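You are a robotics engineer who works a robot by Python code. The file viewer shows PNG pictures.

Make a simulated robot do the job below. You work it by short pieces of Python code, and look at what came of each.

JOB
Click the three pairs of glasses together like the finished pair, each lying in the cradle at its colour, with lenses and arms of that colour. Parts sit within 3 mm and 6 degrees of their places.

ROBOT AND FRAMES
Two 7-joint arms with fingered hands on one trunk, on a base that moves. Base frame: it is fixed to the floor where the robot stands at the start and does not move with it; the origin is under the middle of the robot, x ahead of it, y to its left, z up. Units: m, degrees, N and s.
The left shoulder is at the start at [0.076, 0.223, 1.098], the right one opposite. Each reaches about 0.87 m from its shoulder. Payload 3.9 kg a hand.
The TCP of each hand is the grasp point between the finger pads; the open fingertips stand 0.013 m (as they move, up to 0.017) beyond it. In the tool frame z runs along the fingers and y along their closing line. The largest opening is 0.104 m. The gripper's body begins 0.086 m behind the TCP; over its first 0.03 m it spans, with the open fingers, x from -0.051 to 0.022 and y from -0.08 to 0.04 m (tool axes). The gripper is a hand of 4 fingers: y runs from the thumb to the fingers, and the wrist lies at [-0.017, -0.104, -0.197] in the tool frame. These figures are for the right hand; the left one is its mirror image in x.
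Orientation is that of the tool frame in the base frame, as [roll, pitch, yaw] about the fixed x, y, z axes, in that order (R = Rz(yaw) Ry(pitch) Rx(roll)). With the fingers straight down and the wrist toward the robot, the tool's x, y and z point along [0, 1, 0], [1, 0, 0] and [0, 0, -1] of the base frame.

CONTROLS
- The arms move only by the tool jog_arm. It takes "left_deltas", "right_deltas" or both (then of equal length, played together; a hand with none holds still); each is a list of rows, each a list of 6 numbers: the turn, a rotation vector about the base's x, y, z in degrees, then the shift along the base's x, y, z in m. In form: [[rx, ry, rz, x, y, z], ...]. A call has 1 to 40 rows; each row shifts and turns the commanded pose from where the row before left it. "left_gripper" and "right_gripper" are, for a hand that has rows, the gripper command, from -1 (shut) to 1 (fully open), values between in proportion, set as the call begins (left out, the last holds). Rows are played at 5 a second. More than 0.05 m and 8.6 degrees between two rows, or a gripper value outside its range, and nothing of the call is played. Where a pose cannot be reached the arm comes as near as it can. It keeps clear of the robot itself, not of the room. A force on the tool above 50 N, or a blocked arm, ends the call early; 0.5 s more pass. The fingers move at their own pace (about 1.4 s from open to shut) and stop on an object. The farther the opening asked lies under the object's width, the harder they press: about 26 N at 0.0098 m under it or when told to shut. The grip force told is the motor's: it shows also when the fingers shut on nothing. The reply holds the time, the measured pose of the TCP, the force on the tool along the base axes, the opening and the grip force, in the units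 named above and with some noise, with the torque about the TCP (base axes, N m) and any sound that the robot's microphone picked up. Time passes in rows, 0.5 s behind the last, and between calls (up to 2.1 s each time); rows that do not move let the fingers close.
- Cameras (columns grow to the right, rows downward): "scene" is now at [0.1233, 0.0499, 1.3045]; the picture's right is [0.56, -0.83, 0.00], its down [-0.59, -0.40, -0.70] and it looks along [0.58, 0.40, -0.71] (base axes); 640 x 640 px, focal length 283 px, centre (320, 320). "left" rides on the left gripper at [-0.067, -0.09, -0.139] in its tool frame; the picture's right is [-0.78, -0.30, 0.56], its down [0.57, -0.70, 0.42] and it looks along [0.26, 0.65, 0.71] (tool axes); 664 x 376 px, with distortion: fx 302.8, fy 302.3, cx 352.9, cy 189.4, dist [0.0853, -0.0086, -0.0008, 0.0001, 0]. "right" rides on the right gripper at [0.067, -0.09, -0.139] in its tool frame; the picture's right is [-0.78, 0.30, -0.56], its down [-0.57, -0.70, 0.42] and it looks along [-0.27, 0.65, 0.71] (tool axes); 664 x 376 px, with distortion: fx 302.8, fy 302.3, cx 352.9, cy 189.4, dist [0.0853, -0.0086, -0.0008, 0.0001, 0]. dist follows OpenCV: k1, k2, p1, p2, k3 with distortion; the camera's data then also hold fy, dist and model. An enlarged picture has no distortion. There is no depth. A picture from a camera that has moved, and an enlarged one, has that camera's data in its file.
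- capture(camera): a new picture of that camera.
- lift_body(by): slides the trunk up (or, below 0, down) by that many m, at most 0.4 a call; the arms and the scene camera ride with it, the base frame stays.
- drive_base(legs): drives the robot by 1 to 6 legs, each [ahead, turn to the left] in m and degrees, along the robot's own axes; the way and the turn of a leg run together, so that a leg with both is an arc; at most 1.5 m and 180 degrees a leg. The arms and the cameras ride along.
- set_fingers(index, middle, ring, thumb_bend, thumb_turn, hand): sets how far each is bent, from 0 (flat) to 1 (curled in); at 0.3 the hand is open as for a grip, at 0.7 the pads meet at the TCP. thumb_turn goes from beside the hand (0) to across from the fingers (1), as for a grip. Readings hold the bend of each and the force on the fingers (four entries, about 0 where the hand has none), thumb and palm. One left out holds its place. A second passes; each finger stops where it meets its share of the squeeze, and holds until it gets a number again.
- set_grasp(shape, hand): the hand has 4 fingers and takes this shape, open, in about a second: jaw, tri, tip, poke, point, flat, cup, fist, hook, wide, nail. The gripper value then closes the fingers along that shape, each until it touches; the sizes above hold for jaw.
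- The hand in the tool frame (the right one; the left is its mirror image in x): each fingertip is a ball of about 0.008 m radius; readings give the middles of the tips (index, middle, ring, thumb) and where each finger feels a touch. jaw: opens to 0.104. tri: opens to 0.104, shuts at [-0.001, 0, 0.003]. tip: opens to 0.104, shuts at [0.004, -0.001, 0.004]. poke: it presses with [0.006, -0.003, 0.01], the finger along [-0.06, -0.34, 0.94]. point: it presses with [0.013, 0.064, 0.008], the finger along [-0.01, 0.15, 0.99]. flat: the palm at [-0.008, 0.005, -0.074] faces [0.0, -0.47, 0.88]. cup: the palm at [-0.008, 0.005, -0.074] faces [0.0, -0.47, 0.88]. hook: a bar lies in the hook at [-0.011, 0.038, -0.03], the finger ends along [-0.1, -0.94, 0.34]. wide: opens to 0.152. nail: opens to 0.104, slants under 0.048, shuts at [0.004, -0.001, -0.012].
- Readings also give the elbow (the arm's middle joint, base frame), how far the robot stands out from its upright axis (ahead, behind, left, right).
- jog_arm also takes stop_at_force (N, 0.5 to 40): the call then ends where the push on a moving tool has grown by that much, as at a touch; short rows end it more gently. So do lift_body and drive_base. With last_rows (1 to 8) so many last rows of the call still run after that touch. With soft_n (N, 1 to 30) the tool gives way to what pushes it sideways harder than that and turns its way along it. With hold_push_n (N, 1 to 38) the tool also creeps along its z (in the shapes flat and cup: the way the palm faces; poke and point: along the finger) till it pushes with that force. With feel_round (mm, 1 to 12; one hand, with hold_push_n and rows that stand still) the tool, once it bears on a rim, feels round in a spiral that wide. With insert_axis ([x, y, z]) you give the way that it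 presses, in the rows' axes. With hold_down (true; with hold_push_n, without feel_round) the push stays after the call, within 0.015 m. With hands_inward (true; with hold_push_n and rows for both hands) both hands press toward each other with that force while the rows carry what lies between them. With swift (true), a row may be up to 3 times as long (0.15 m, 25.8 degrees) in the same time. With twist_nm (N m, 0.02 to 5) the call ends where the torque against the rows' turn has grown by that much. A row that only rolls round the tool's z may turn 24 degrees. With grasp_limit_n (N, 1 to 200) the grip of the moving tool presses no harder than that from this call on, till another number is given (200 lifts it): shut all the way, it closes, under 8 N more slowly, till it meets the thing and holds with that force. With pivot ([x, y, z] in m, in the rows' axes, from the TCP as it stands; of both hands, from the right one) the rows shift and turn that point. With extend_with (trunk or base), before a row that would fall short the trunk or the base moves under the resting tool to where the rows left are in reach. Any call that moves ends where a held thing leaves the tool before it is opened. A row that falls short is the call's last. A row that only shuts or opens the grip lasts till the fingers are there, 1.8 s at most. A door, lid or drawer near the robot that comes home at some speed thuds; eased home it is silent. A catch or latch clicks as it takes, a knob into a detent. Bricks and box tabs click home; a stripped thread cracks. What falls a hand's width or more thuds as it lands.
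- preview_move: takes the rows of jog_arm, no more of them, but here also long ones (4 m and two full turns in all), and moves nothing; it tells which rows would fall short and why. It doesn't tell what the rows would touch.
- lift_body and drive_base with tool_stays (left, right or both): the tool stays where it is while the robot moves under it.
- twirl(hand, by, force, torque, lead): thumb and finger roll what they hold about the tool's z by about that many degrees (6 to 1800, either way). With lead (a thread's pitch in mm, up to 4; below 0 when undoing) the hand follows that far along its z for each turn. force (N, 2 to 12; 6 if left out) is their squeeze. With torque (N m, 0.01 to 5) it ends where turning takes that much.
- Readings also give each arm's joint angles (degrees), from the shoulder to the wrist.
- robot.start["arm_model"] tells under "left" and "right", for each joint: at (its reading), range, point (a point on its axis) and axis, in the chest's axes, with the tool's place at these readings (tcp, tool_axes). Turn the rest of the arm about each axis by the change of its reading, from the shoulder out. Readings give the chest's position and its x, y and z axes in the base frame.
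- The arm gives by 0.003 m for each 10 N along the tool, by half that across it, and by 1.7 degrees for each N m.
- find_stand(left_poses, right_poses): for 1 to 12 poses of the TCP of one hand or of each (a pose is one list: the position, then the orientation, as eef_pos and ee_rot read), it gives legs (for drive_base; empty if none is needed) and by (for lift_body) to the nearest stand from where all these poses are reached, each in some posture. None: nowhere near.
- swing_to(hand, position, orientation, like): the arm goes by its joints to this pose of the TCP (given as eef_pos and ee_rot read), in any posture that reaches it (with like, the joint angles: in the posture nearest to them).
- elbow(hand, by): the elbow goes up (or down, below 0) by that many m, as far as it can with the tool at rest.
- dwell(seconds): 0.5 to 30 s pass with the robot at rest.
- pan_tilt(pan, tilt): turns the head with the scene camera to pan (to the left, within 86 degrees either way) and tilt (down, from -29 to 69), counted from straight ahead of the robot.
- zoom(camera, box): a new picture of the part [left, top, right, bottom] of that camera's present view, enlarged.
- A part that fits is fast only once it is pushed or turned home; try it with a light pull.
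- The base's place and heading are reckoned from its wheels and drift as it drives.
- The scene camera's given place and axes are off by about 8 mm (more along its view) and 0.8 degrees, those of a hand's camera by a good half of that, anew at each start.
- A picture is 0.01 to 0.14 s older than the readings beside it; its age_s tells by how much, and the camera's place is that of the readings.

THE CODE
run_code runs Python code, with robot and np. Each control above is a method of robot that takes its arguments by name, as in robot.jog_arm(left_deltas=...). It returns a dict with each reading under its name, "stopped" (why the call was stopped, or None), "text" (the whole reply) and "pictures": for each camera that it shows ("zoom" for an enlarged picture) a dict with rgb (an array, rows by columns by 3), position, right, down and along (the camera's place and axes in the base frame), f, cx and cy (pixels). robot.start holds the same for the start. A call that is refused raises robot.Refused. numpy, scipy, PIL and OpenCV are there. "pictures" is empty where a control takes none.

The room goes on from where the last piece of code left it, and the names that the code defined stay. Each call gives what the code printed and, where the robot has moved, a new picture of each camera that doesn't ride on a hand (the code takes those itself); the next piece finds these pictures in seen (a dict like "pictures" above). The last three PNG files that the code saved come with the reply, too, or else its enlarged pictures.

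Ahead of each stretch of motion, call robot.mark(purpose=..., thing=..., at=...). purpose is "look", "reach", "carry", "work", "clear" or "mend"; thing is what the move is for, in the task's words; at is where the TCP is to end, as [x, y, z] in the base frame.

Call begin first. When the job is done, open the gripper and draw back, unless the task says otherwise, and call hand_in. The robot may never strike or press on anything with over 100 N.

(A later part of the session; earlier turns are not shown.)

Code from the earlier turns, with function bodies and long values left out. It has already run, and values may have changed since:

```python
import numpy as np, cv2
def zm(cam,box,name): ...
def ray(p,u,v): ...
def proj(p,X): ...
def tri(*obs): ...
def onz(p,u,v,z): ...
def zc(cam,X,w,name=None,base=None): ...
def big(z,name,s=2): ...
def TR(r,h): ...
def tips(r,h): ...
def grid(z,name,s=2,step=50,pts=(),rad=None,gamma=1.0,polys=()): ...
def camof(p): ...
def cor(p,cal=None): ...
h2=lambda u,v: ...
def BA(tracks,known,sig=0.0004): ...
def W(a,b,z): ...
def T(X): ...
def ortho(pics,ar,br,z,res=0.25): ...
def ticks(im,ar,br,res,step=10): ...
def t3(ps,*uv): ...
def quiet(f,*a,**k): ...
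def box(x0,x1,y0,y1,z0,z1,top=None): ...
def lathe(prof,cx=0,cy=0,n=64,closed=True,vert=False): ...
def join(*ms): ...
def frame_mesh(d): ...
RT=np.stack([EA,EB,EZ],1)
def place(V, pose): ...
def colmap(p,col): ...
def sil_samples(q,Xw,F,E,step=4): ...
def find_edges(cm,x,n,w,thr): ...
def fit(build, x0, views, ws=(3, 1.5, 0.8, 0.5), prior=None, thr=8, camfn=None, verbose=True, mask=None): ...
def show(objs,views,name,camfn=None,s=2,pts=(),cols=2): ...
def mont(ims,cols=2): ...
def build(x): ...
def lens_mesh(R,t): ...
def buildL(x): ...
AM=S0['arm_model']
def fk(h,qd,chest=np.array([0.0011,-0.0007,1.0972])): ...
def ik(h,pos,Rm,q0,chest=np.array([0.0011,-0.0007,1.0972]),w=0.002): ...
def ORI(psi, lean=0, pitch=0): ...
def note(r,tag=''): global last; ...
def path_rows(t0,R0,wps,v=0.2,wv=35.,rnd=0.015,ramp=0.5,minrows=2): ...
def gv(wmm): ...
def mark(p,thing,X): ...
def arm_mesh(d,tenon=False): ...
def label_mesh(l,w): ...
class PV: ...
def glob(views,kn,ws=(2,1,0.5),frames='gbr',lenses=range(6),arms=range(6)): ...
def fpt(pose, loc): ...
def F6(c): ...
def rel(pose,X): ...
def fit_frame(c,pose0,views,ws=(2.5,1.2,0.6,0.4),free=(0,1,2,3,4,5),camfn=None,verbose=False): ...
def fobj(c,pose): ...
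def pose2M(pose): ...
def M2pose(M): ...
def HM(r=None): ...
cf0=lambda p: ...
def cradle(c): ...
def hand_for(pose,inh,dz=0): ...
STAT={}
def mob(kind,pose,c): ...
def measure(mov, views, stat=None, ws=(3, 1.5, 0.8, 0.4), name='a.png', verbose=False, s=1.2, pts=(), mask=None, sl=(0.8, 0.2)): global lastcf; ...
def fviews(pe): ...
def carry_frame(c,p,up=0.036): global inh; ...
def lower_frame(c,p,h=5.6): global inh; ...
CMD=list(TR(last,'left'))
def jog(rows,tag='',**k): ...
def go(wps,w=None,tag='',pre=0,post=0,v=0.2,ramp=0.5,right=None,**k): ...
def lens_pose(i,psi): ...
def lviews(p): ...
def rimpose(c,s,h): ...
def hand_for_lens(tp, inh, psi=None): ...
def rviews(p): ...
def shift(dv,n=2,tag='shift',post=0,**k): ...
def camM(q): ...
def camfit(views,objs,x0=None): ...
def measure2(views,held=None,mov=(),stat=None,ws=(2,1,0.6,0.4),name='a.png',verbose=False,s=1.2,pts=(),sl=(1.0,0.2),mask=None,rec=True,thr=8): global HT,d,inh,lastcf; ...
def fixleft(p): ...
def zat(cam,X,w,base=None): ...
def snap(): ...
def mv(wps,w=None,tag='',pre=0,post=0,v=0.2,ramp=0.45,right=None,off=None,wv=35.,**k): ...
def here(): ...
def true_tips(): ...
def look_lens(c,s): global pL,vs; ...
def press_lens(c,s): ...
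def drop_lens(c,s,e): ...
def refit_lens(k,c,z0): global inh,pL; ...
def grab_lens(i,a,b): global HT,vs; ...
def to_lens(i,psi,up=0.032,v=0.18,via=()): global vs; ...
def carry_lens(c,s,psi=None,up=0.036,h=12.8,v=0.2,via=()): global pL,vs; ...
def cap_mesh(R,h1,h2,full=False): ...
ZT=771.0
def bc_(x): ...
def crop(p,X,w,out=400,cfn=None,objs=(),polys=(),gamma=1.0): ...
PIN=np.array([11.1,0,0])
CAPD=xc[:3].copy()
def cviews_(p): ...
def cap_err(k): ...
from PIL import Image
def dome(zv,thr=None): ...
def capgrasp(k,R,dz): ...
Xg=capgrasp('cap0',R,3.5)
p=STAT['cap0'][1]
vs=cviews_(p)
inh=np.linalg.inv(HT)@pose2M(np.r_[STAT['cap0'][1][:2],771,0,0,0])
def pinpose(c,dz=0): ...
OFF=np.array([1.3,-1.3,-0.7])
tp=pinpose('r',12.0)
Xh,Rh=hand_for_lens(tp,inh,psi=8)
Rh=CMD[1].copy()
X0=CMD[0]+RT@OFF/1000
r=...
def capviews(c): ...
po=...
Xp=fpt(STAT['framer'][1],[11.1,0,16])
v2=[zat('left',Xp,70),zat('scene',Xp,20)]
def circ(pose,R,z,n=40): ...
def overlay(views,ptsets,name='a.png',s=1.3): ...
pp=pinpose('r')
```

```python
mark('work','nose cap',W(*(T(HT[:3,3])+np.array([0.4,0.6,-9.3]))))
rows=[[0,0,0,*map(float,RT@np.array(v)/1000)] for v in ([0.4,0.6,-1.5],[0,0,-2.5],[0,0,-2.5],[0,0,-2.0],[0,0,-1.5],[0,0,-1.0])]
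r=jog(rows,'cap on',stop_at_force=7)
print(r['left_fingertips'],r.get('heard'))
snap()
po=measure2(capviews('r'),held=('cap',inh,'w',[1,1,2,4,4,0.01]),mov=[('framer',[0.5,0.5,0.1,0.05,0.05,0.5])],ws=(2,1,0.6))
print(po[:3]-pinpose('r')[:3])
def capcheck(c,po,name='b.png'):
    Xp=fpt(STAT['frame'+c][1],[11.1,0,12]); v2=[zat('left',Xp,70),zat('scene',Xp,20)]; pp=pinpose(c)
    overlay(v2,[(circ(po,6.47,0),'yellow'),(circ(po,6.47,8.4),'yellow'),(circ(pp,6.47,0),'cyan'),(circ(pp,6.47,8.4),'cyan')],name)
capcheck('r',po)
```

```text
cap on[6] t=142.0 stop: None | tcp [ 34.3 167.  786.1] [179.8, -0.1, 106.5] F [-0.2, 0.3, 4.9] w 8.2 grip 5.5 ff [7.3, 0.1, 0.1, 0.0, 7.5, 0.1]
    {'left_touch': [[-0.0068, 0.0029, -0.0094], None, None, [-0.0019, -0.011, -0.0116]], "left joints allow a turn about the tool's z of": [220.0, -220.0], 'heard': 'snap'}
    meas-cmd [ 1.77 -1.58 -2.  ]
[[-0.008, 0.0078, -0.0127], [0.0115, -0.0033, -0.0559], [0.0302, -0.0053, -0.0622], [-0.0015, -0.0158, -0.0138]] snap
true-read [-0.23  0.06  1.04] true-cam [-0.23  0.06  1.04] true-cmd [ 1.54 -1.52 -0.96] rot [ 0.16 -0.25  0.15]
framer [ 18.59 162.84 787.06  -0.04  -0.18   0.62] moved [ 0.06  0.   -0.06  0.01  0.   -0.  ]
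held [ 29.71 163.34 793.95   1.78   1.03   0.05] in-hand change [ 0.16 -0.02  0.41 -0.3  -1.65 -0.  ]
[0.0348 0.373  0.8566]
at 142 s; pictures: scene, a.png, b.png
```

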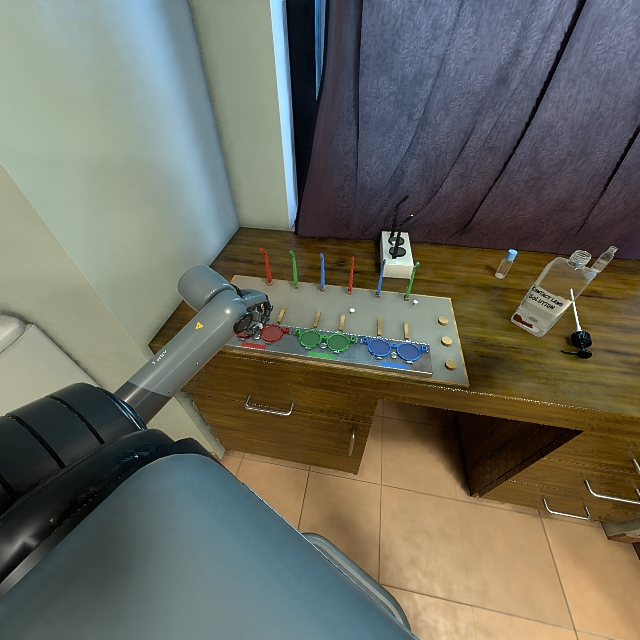

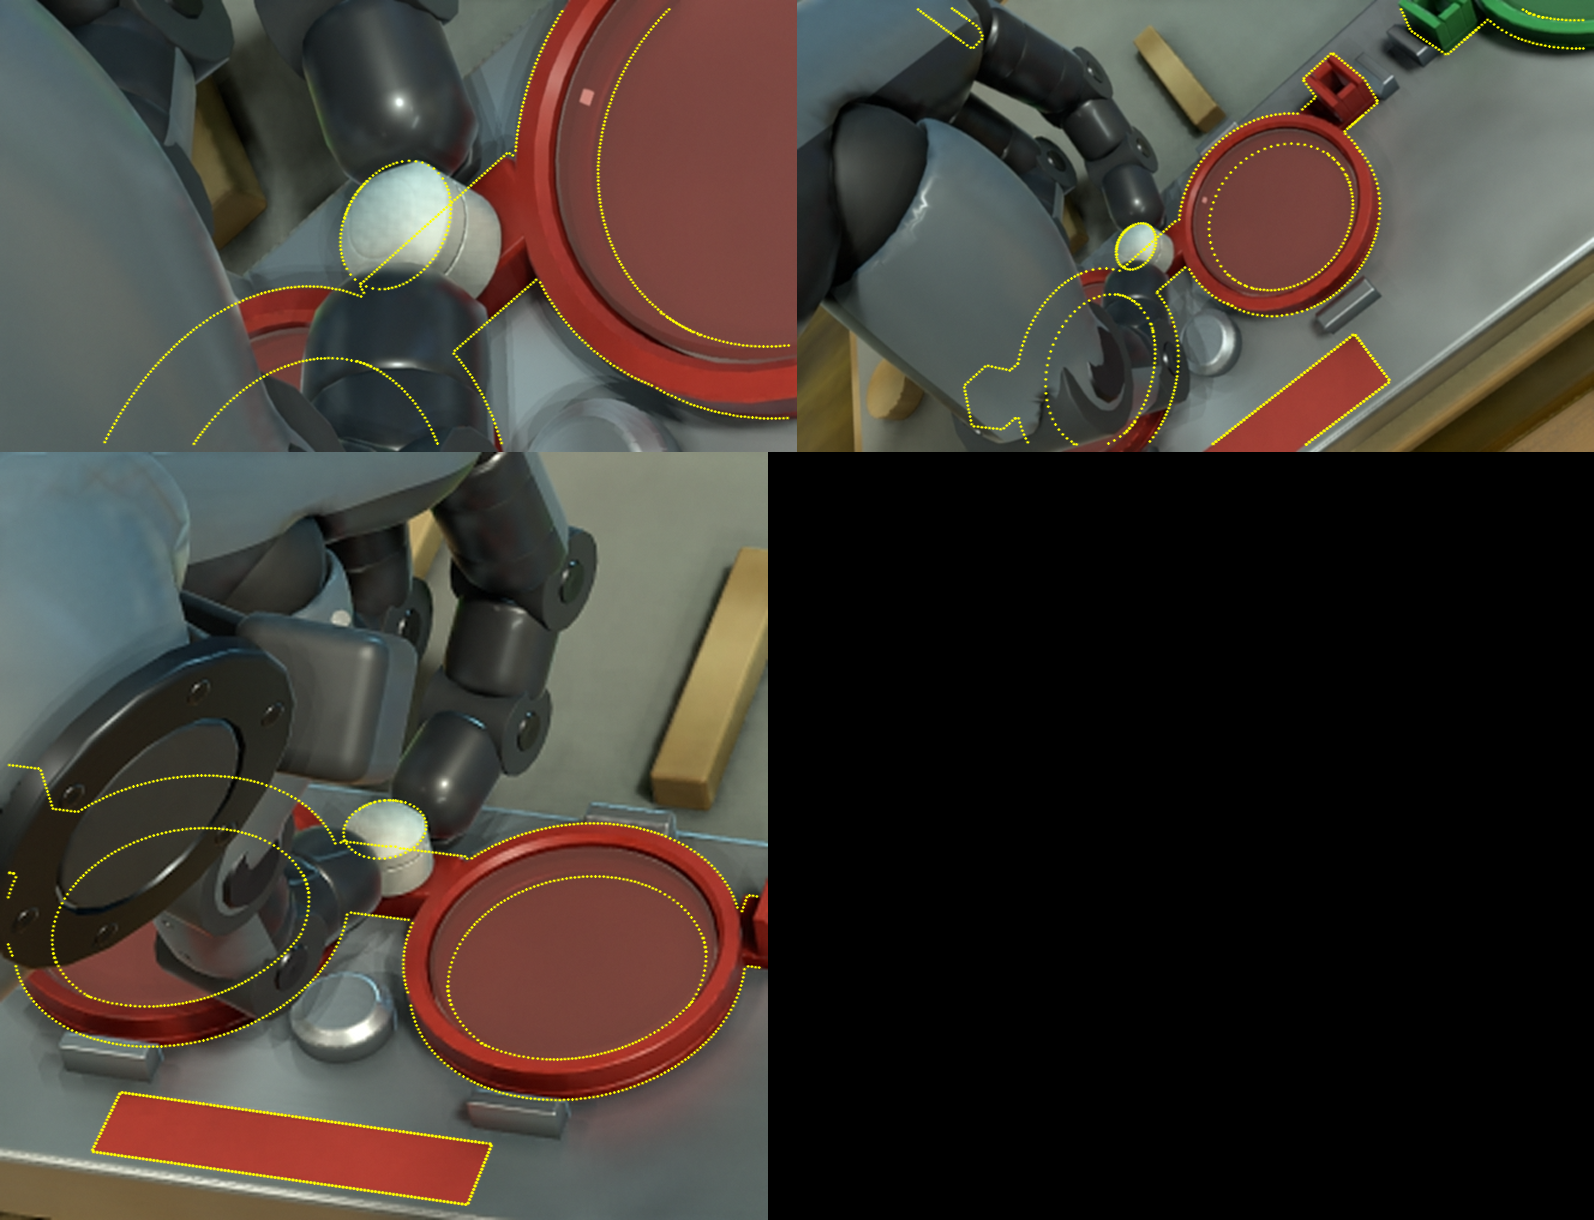

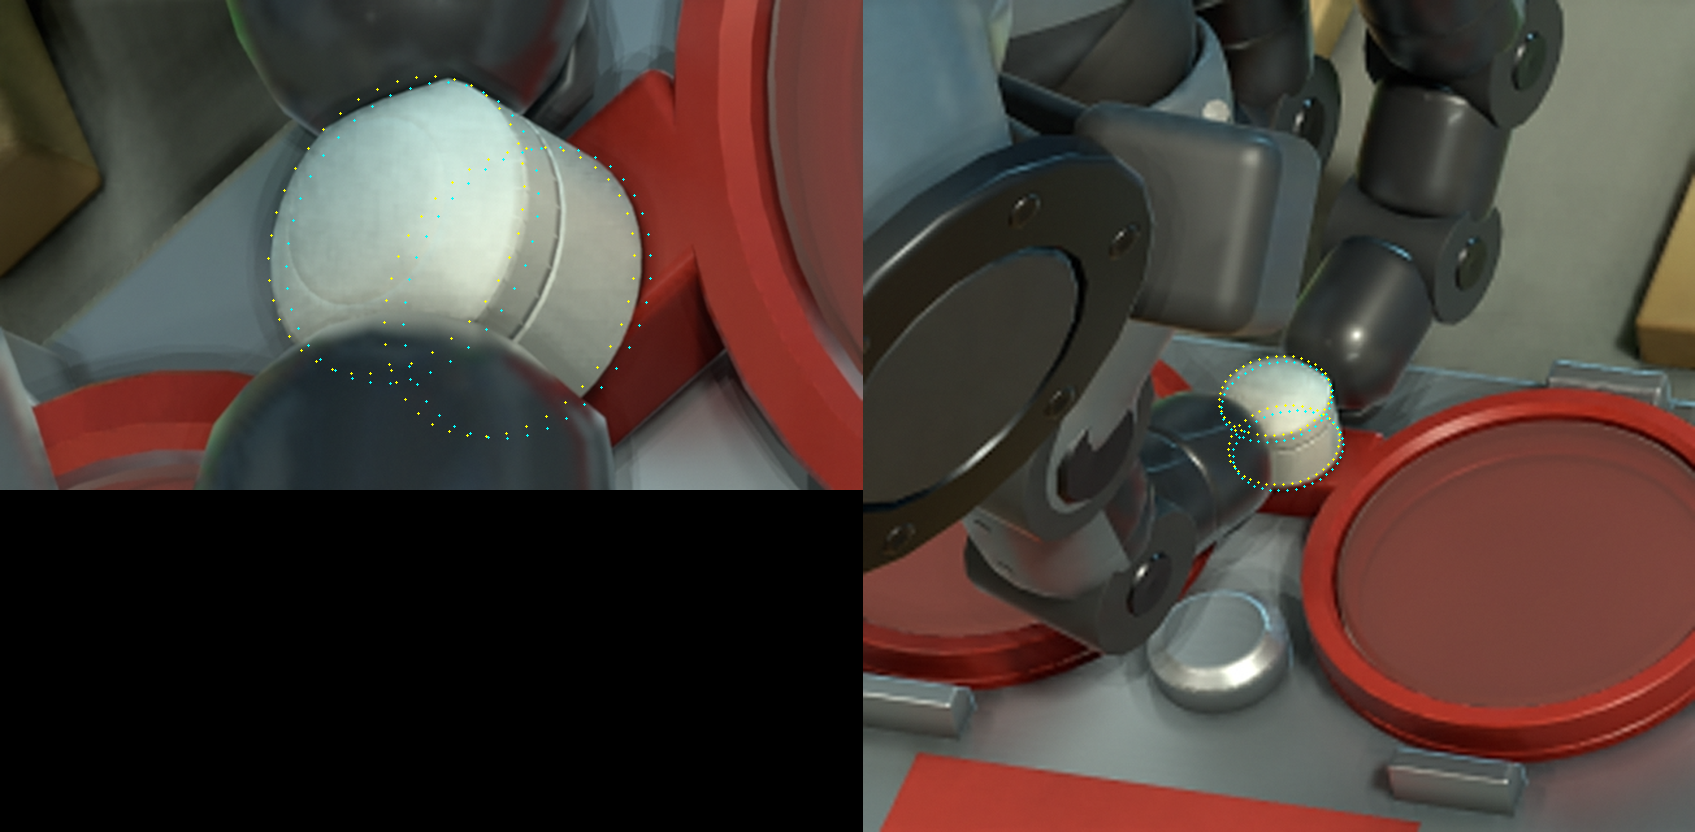

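```python
STAT['capr']=('cap',pinpose('r',0.6),'w')
z=zat('scene',W(130,-60,775),60)
q=cor(z)
pts=[W(a,b,779) for a in range(60,160,10) for b in range(-100,0,10)]
lastcf=lambda p:cor(p)
overlay([z],[(pts,'cyan'),([W(130,-40,779),W(130,-30,779)],'red'),(circ(STAT['cap1'][1],6.47,8.4),'yellow')],s=1.5)
print(last['left_joint angles'])
```

```text
[-22.5, 37.0, 14.7, 130.2, 28.1, -74.4, 24.4]
at 142 s; pictures: a.png
```

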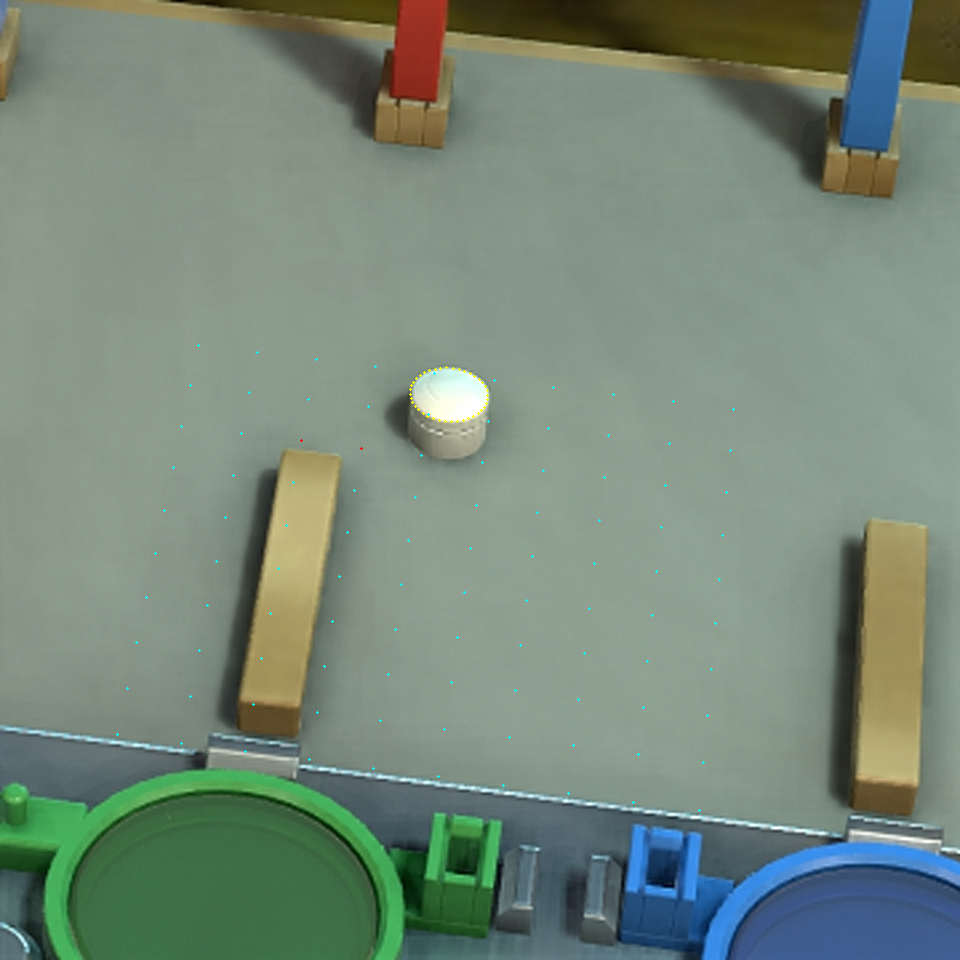

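```python
Xk=HT[:3,3]+HT[:3,:3]@np.array([0.008,-0.035,-0.016])
v2=[zat('left',Xk,200),zat('scene',Xk,30)]
measure2(capviews('r'),mov=[('framer',[0.1,0.1,0.1,0.05,0.05,0.1])],ws=(1,0.6),name=None,rec=False)
overlay(v2,[([Xk],'red')],s=1)
```

```text
true-read [-0.04  0.02  0.56] true-cam [-0.04  0.02  0.56] true-cmd [ 1.74 -1.55 -1.44] rot [ 0.13 -0.32  0.06]
framer [ 18.59 162.82 786.98  -0.02  -0.16   0.6 ] moved [-0.   -0.02 -0.07  0.01  0.01 -0.02]
at 142 s; pictures: a.png
```

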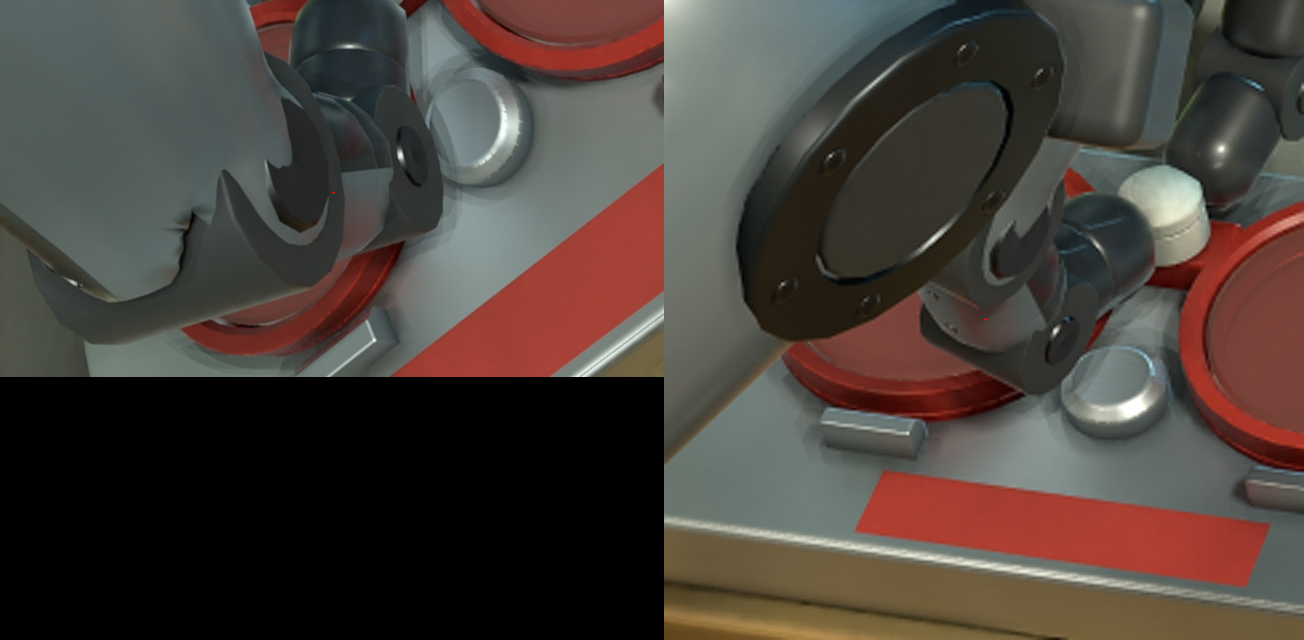

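```python
qL,qS=lastcf(v2[0]),lastcf(v2[1])
def totool(X): return np.round((np.linalg.inv(HT)@np.r_[X,1])[:3]*1000,1)
X,e=tri((qL,412,155),(qS,1063-664,340)); print('IP cap',totool(X),e)
X,e=tri((qL,300,165),(qS,1020-664,240)); print('MP cap',totool(X),e)
X,e=tri((qL,436,230),(qS,1034-664,394)); print('IP corner',totool(X),e)
for ps in (-12,-20,-28):
    R=ORI(ps); Xg=W(*STAT['cap1'][1][:2],ZT+4)-R@np.array([-0.0043,-0.0022,-0.0068])
    q,e=ik('left',Xg,R,last['left_joint angles']); print(ps,np.round(q,1),e)
print(AM['left']['range'])
```

```text
IP cap [ -7.5 -38.6 -21.2] [0.0, 0.0]
MP cap [-12.7 -48.4 -54.4] [0.4, 0.4]
IP corner [ -6.3 -47.1 -18.3] [0.3, 0.3]
-12 [ 19.1  20.8 -14.3  97.1  -4.8 -88.   54.2] 0.006877228865621835
-20 [ 20.7  19.1 -14.9  94.8  -8.7 -91.7  61. ] 0.007299139164143714
-28 [ 22.5  17.6 -15.4  92.1 -11.8 -95.6  67.8] 0.007768181747012656
[[-66.0, 170.0], [-23.0, 147.0], [-147.0, 147.0], [2.0, 144.0], [-164.0, 164.0], [-115.0, 115.0], [-172.0, 172.0]]
at 142 s; pictures: none, as the robot has not moved
```

```python
NP=np.array([-0.0043,-0.003,-0.0068])
R=ORI(-15); Xg=capgrasp('cap1',R,4.0); print(T(Xg))
mark('clear','nose cap',CMD[0]+np.array([0,0,0.025]))
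r=jog([[0,0,0,0,0,0.0012],[0.]*6],'open',left_gripper=gv(24))
print(r['left_fingertips'])
OFF=np.array([1.3,-1.0,-1.5])
X0=CMD[0]+RT@OFF/1000
mark('reach','nose cap',Xg)
r=mv([(X0+np.array([0,0,0.026]),CMD[1],0.08),(Xg+np.array([0,0,0.036]),R),(Xg,R,0.07)],tag='to cap1',v=0.18,ramp=0.4)
snap()
measure2(cviews_(STAT['cap1'][1]),mov=[('cap1',[0.3,0.3,0.01,0.01,0.01,0.01])],ws=(2,1,0.5))
print(cap_err('cap1'))
z=zat('scene',W(*pinpose('r')[:3]),30); lastcf0=lastcf; overlay([z],[(circ(pinpose('r'),6.47,8.4),'cyan')],'b.png',s=1)
```

```text
[146.6363 -48.024  768.2   ]
open[2] t=142.9 stop: None | tcp [ 33.1 167.8 787.3] [-179.8, 0.0, 106.5] F [0.0, -0.2, 1.7] w 17.2 grip 0.1 ff [0.0, 0.0, 0.0, 0.0, 2.2, 0.0]
    {'left_touch': [None, None, None, [0.0005, -0.02, -0.0055]], "left joints allow a turn about the tool's z of": [220.0, -220.0]}
    meas-cmd [ 0.49 -0.78 -2.  ]
[[-0.0092, 0.0119, -0.0118], [0.0115, -0.0033, -0.0559], [0.0302, -0.0053, -0.0622], [-0.0002, -0.0193, -0.0142]]
to cap1[13] t=146.0 stop: None | tcp [146.7 -48.  766.3] [-179.9, 0.1, 129.2] F [0.6, 0.2, 0.8] w 24.5 grip 0.0 ff [0.0, 0.0, 0.0, 0.0, 0.0, 0.0]
    {"left joints allow a turn about the tool's z of": [170.0, -110.0]}
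    meas-cmd [ 1.4  -1.01 -3.4 ]
    read-target [ 0.1  -0.01 -1.9 ] elbow [-212.  161.  863.] chest z 1.097 [20.7, 27.8, -20.4, 97.3, 0.6, -89.3, 63.4]
true-read [-0.55  0.15 -0.22] true-cam [-0.55  0.15 -0.22] true-cmd [ 0.85 -0.86 -3.62] rot [-0.14  0.1  -0.14]
cap1 [144.95 -53.07 771.     0.     0.     0.  ] moved [ 0.1  -0.11  0.    0.    0.    0.  ]
[-0.5549  0.2711  1.8922]
at 146 s; pictures: scene, a.png, b.png
```

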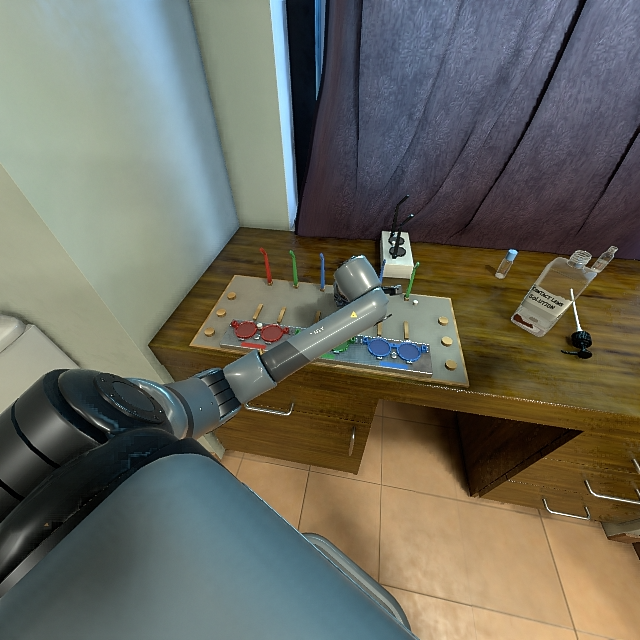

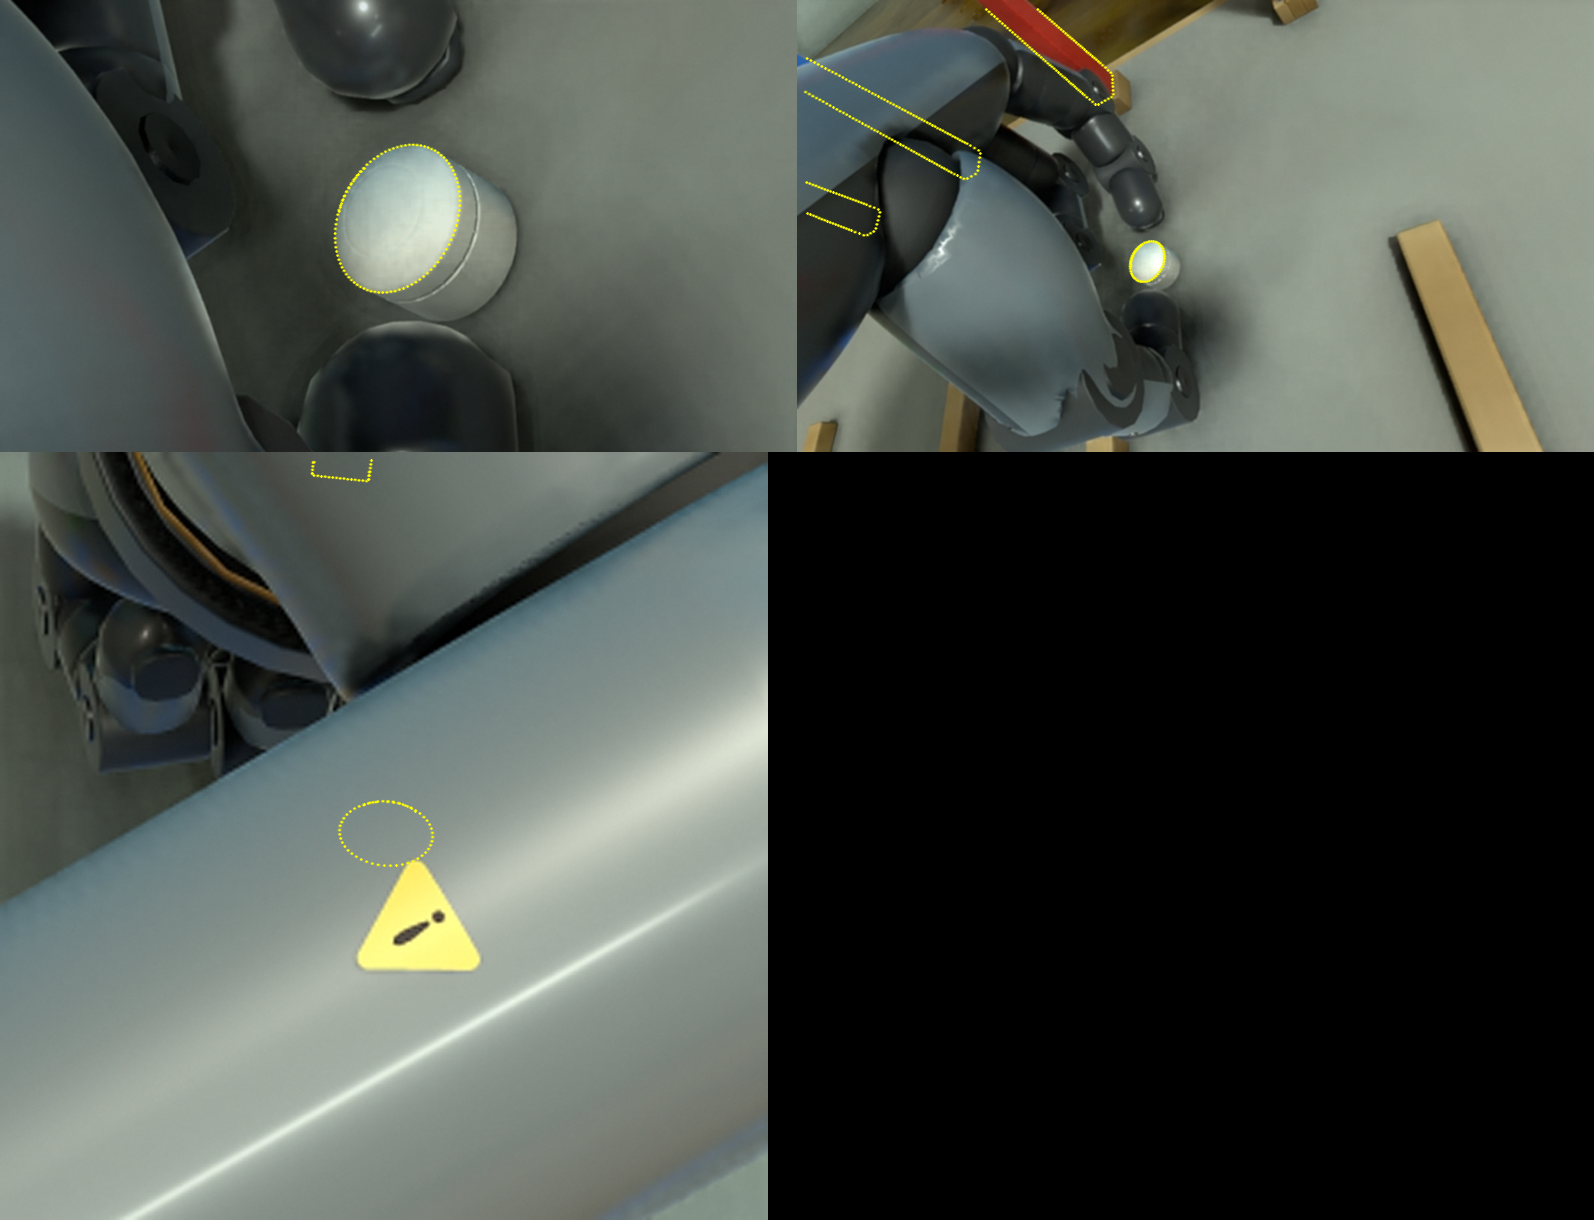

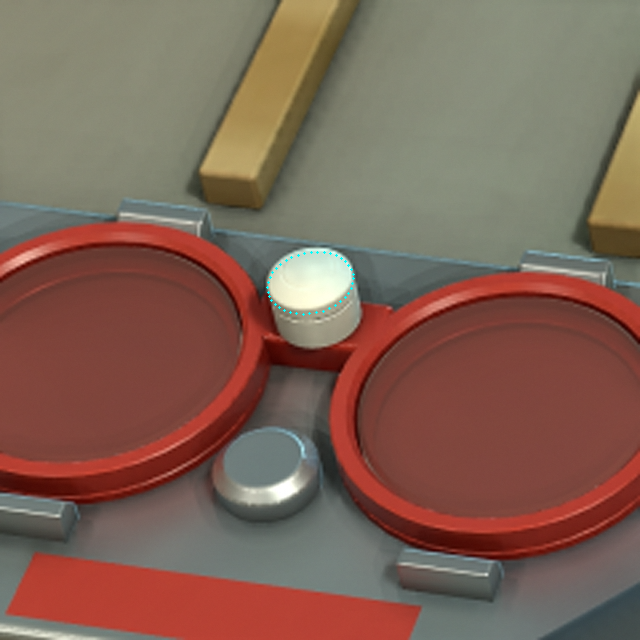

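```python
mark('reach','nose cap',Xg-np.array([0,0,0.004]))
r=shift([0.5,-0.3,-2.4],2,'touch',stop_at_force=3)
r=jog([[0.]*6]*3,'pinch',left_gripper=-1,grasp_limit_n=5,hold_push_n=3)
print(r['left_fingertips'],r['left_finger forces'])
snap()
p=STAT['cap1'][1]; vs=cviews_(p)[:2]
measure2(vs,mov=[('cap1',[1,1,0.1,1,1,0.01])],ws=(1.5,0.8,0.5))
print(np.round(np.linalg.inv(HT)@pose2M(STAT['cap1'][1]),4))
```

```text
touch[2] t=146.7 stop: None | tcp [145.8 -47.3 764.5] [-179.9, 0.1, 129.2] F [-0.1, 0.9, 0.7] w 24.5 grip 0.0 ff [0.5, 0.1, 0.0, 0.1, 0.6, 0.0]
    {'left_touch': [[-0.0087, 0.0181, -0.0048], None, None, [-0.0061, -0.0151, -0.0044]], "left joints allow a turn about the tool's z of": [170.0, -110.0]}
    meas-cmd [-0.08  0.05 -2.8 ]
pinch[3] t=148.2 stop: None | tcp [146.6 -48.6 764.4] [-179.9, 0.1, 129.2] F [-0.8, -0.2, 2.7] w 10.6 grip 4.8 ff [3.0, 0.1, 0.0, 0.1, 5.2, 0.0]
    {'left_mean force': [-0.36, -0.27, 3.38], 'left_touch': [[-0.0073, 0.0048, -0.0118], None, None, [-0.0038, -0.0092, -0.0092]], "left joints allow a turn about the tool's z of": [170.0, -110.0]}
    meas-cmd [ 0.74 -1.3  -2.9 ]
[[-0.0076, 0.0099, -0.0133], [0.0109, -0.0041, -0.0497], [0.0302, -0.0067, -0.0579], [-0.0009, -0.0149, -0.0139]] [3.0, 0.1, 0.0, 0.1, 5.2, 0.0]
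true-read [-0.4   0.27 -0.43] true-cam [-0.4   0.27 -0.43] true-cmd [ 0.34 -1.03 -3.33] rot [-0.14  0.11 -0.08]
cap1 [144.79 -53.2  771.     0.23   0.24   0.  ] moved [-0.16 -0.13  0.    0.23  0.24 -0.  ]
[[-0.2575  0.9663 -0.0068 -0.0043]
 [ 0.9663  0.2575  0.0006 -0.0026]
 [ 0.0023 -0.0064 -1.     -0.007 ]
 [ 0.      0.      0.      1.    ]]
at 148 s; pictures: scene, a.png
```

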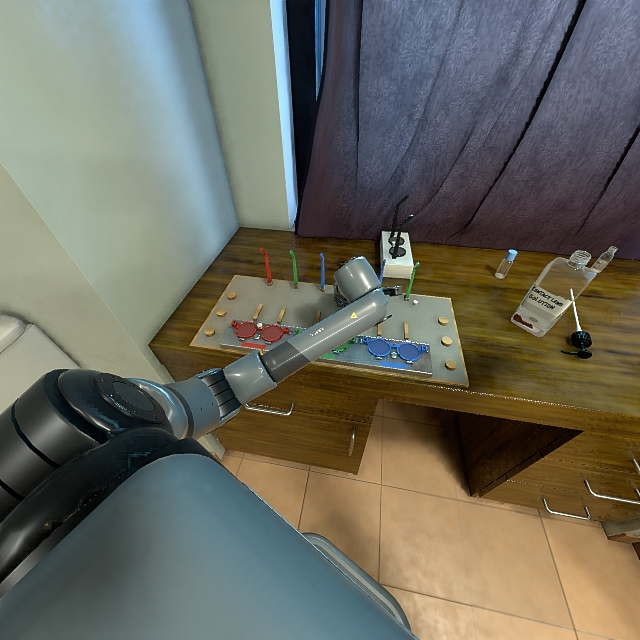

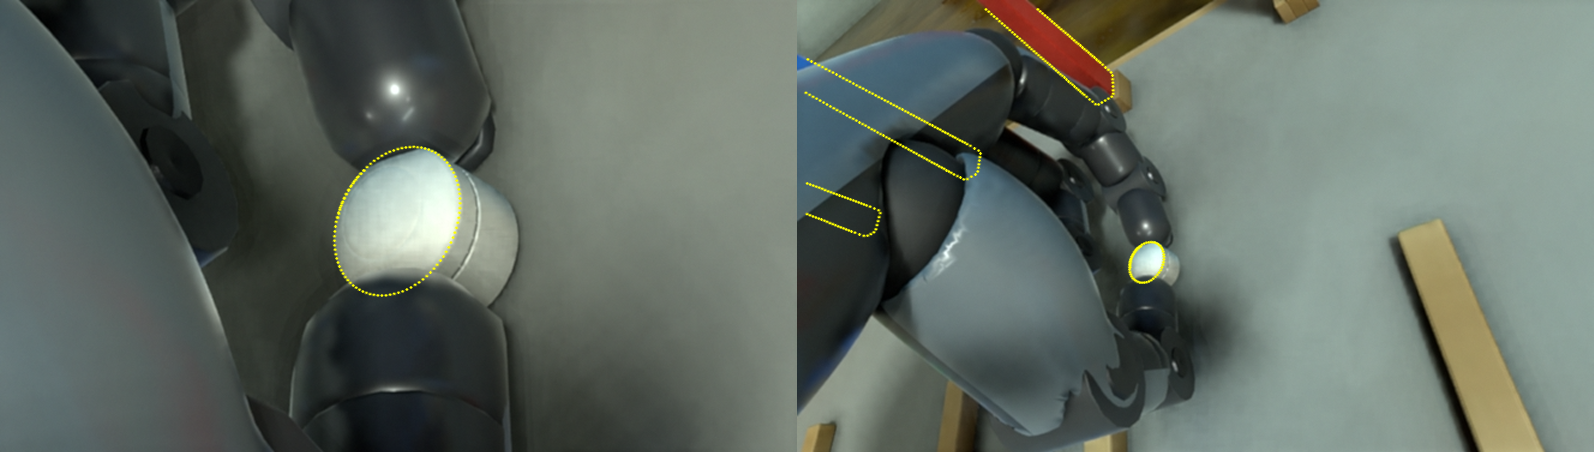

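```python
inh=np.linalg.inv(HT)@pose2M(np.r_[STAT['cap1'][1][:2],771,0,0,0]); STAT.pop('cap1')
def carry_cap(c,psi=8,dz=10.5,lift=0.040):
    tp=pinpose(c,dz); Rh=ORI(psi); Xh=W(*tp[:3])-Rh@inh[:3,3]
    mark('carry','nose cap',Xh-np.array([0,0,dz/1000]))
    X0=CMD[0]+RT@OFF/1000
    r=mv([(X0+np.array([0,0,0.016]),CMD[1],0.04),(X0+np.array([0,0,lift]),CMD[1],0.08),(Xh+np.array([0,0,0.008]),Rh),(Xh,Rh,0.05)],tag='cap over pin',v=0.13,ramp=0.4)
    print(r['left_fingertips']); snap(); return r
OFF=np.array([1.2,-1.4,-3.0])
r=carry_cap('g')
po=measure2(capviews('g'),held=('cap',inh,'w',[1,1,0.5,3,3,0.01]),mov=[('frameg',[0.5,0.5,0.1,0.05,0.05,0.5])],ws=(2,1,0.6))
print(po[:3]-pinpose('g')[:3])
def pincheck(c,po,name='b.png'):
    Xp=fpt(STAT['frame'+c][1],[11.1,0,16]); v2=[zat('left',Xp,70),zat('scene',Xp,20)]; pp=pinpose(c)
    overlay(v2,[(circ(po,6.47,0),'yellow'),(circ(po,6.47,8.4),'yellow'),(circ(pp,2,0,16),'cyan'),(circ(pp,2,6.4,16),'cyan')],name)
pincheck('g',po)
```

```text
cap over pin[12] t=151.0 stop: None | tcp [ 32.    6.7 795.6] [-179.8, -0.1, 106.7] F [0.1, 0.1, 0.2] w 8.3 grip 5.5 ff [3.9, 0.1, 0.0, 0.1, 4.0, 0.0]
    {'left_touch': [[-0.0059, 0.0045, -0.0117], None, None, [-0.0026, -0.0084, -0.0133]], "left joints allow a turn about the tool's z of": [240.0, -70.0]}
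    meas-cmd [ 1.58  0.4  -4.16]
    read-target [ 0.38  1.8  -1.16] elbow [-303.  256.  859.] chest z 1.0985 [-3.7, 36.3, -11.9, 130.1, 10.7, -86.5, 44.3]
[[-0.0078, 0.0089, -0.012], [0.0114, -0.0034, -0.0552], [0.0295, -0.0059, -0.0618], [-0.0009, -0.0145, -0.0128]]
true-read [-0.43 -0.95 -0.18] true-cam [-0.43 -0.95 -0.18] true-cmd [ 1.15 -0.56 -4.34] rot [0.25 0.11 0.19]
frameg [ 16.88   1.08 787.12   0.07  -0.15   0.06] moved [-0.51  0.19 -0.12  0.01  0.01 -0.6 ]
held [ 27.68   1.76 802.21   0.71   2.44 -22.71] in-hand change [-0.67 -0.32 -0.21  0.38  2.35  0.  ]
[-0.2838  0.6777  9.0587]
at 151 s; pictures: scene, a.png, b.png
```

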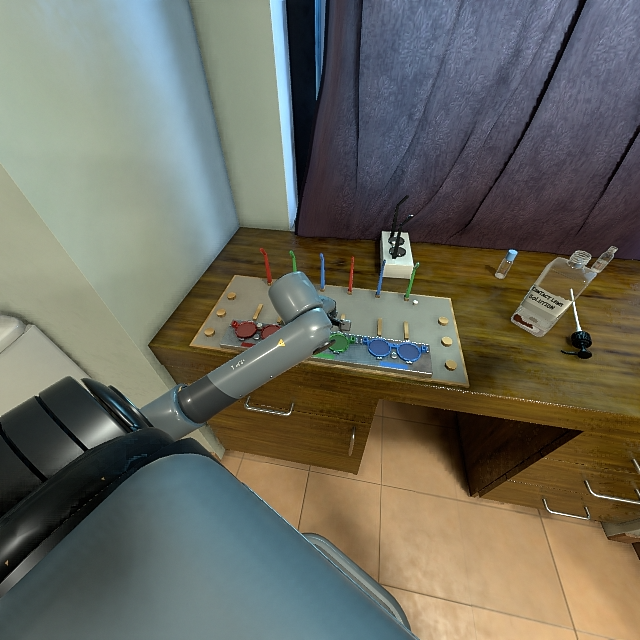

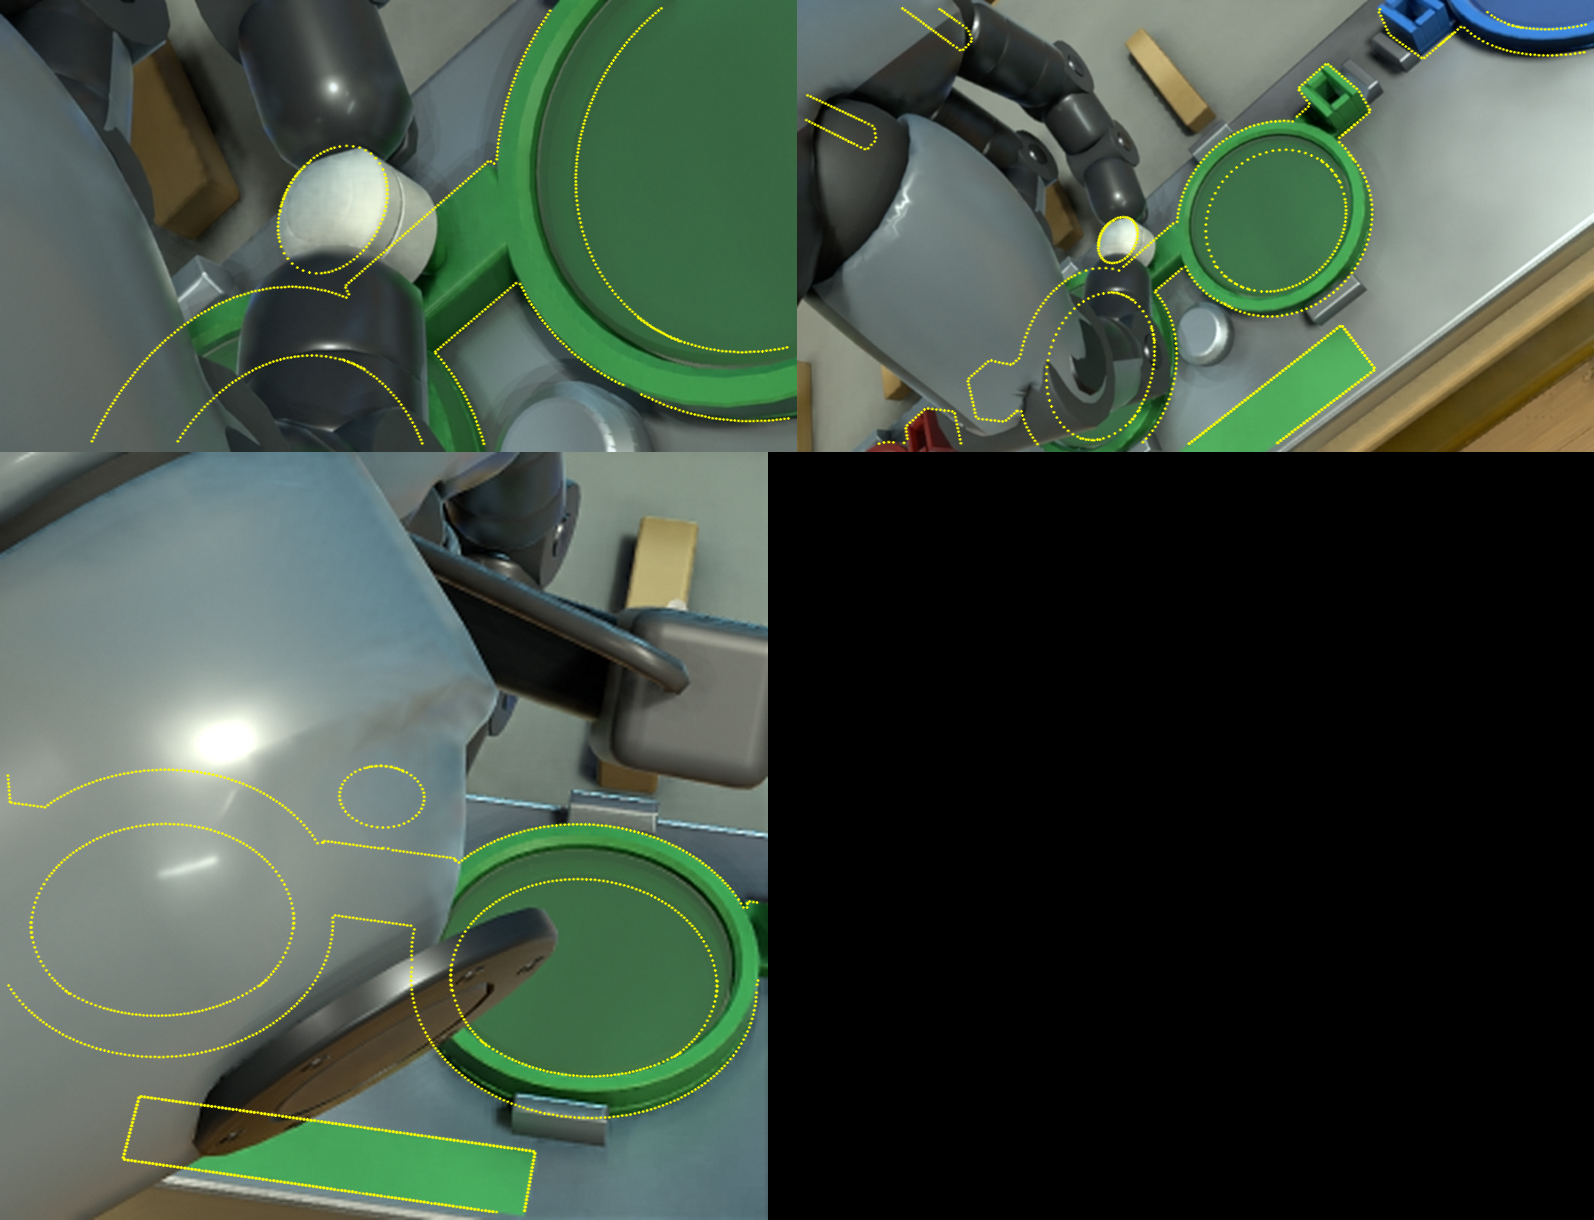

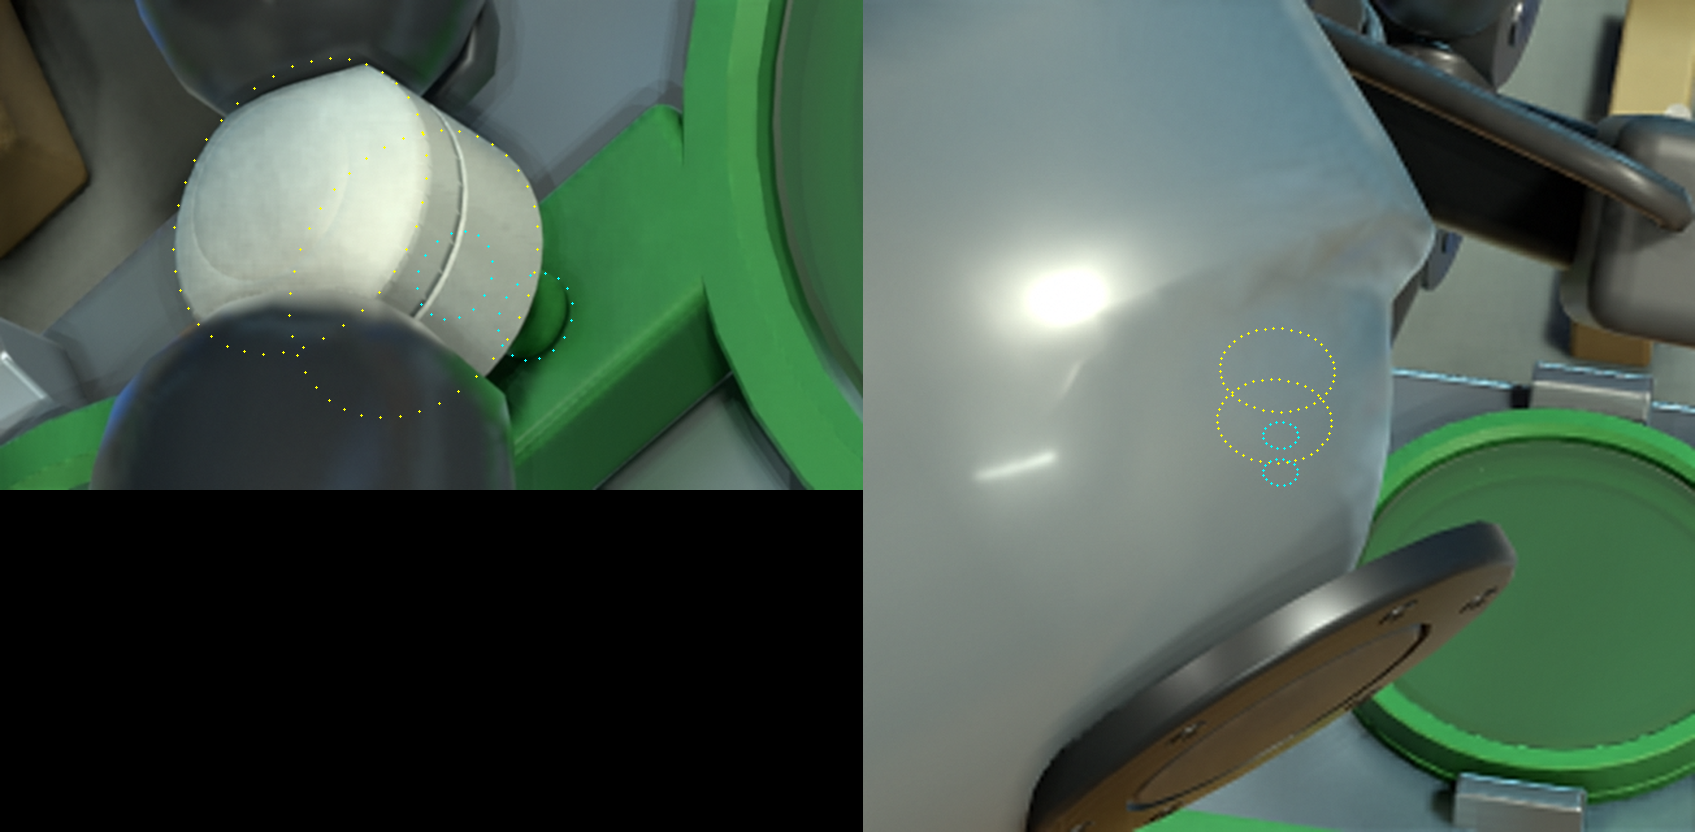

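```python
def cap_on(c,po):
    e=po[:3]-pinpose(c)[:3]; D=e[2]+1.7
    mark('work','nose cap',W(*(T(HT[:3,3])-e)))
    f=np.array([1.5,2.5,2.5,2.0,1.5,1.0]); f=f/f.sum()*D
    rows=[[0,0,0,*map(float,RT@np.array([-e[0]*(i==0),-e[1]*(i==0),-f[i]])/1000)] for i in range(6)]
    r=jog(rows,'cap on',stop_at_force=7); snap()
    po=measure2(capviews(c),held=('cap',inh,'w',[0.6,0.6,1,2,2,0.01]),mov=[('frame'+c,[0.5,0.5,0.1,0.05,0.05,0.5])],ws=(2,1,0.6))
    print(po[:3]-pinpose(c)[:3]); return po
po=cap_on('g',po)
```

```text
cap on[6] t=152.4 stop: None | tcp [ 30.1   5.3 786.7] [-179.9, 0.0, 106.8] F [0.6, 0.5, 3.5] w 8.7 grip 4.7 ff [5.8, 0.0, 0.0, 0.0, 6.3, 0.0]
    {'left_touch': [[-0.0065, 0.0041, -0.0111], None, None, [-0.002, -0.0092, -0.0118]], "left joints allow a turn about the tool's z of": [240.0, -70.0], 'heard': 'snap'}
    meas-cmd [-0.57 -0.39 -2.3 ]
true-read [ 1.18 -0.31  0.2 ] true-cam [ 1.18 -0.31  0.2 ] true-cmd [ 0.61 -0.7  -2.1 ] rot [ 0.23 -0.07  0.24]
frameg [ 16.91   1.1  787.04   0.08  -0.15   0.12] moved [ 0.03  0.02 -0.08  0.    0.01  0.06]
held [ 27.66   1.22 794.49   1.06   1.82 -22.66] in-hand change [ 0.1   0.36  0.81  0.3  -0.45 -0.  ]
[-0.3353  0.1037  1.4163]
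at 152 s; pictures: scene, a.png
```

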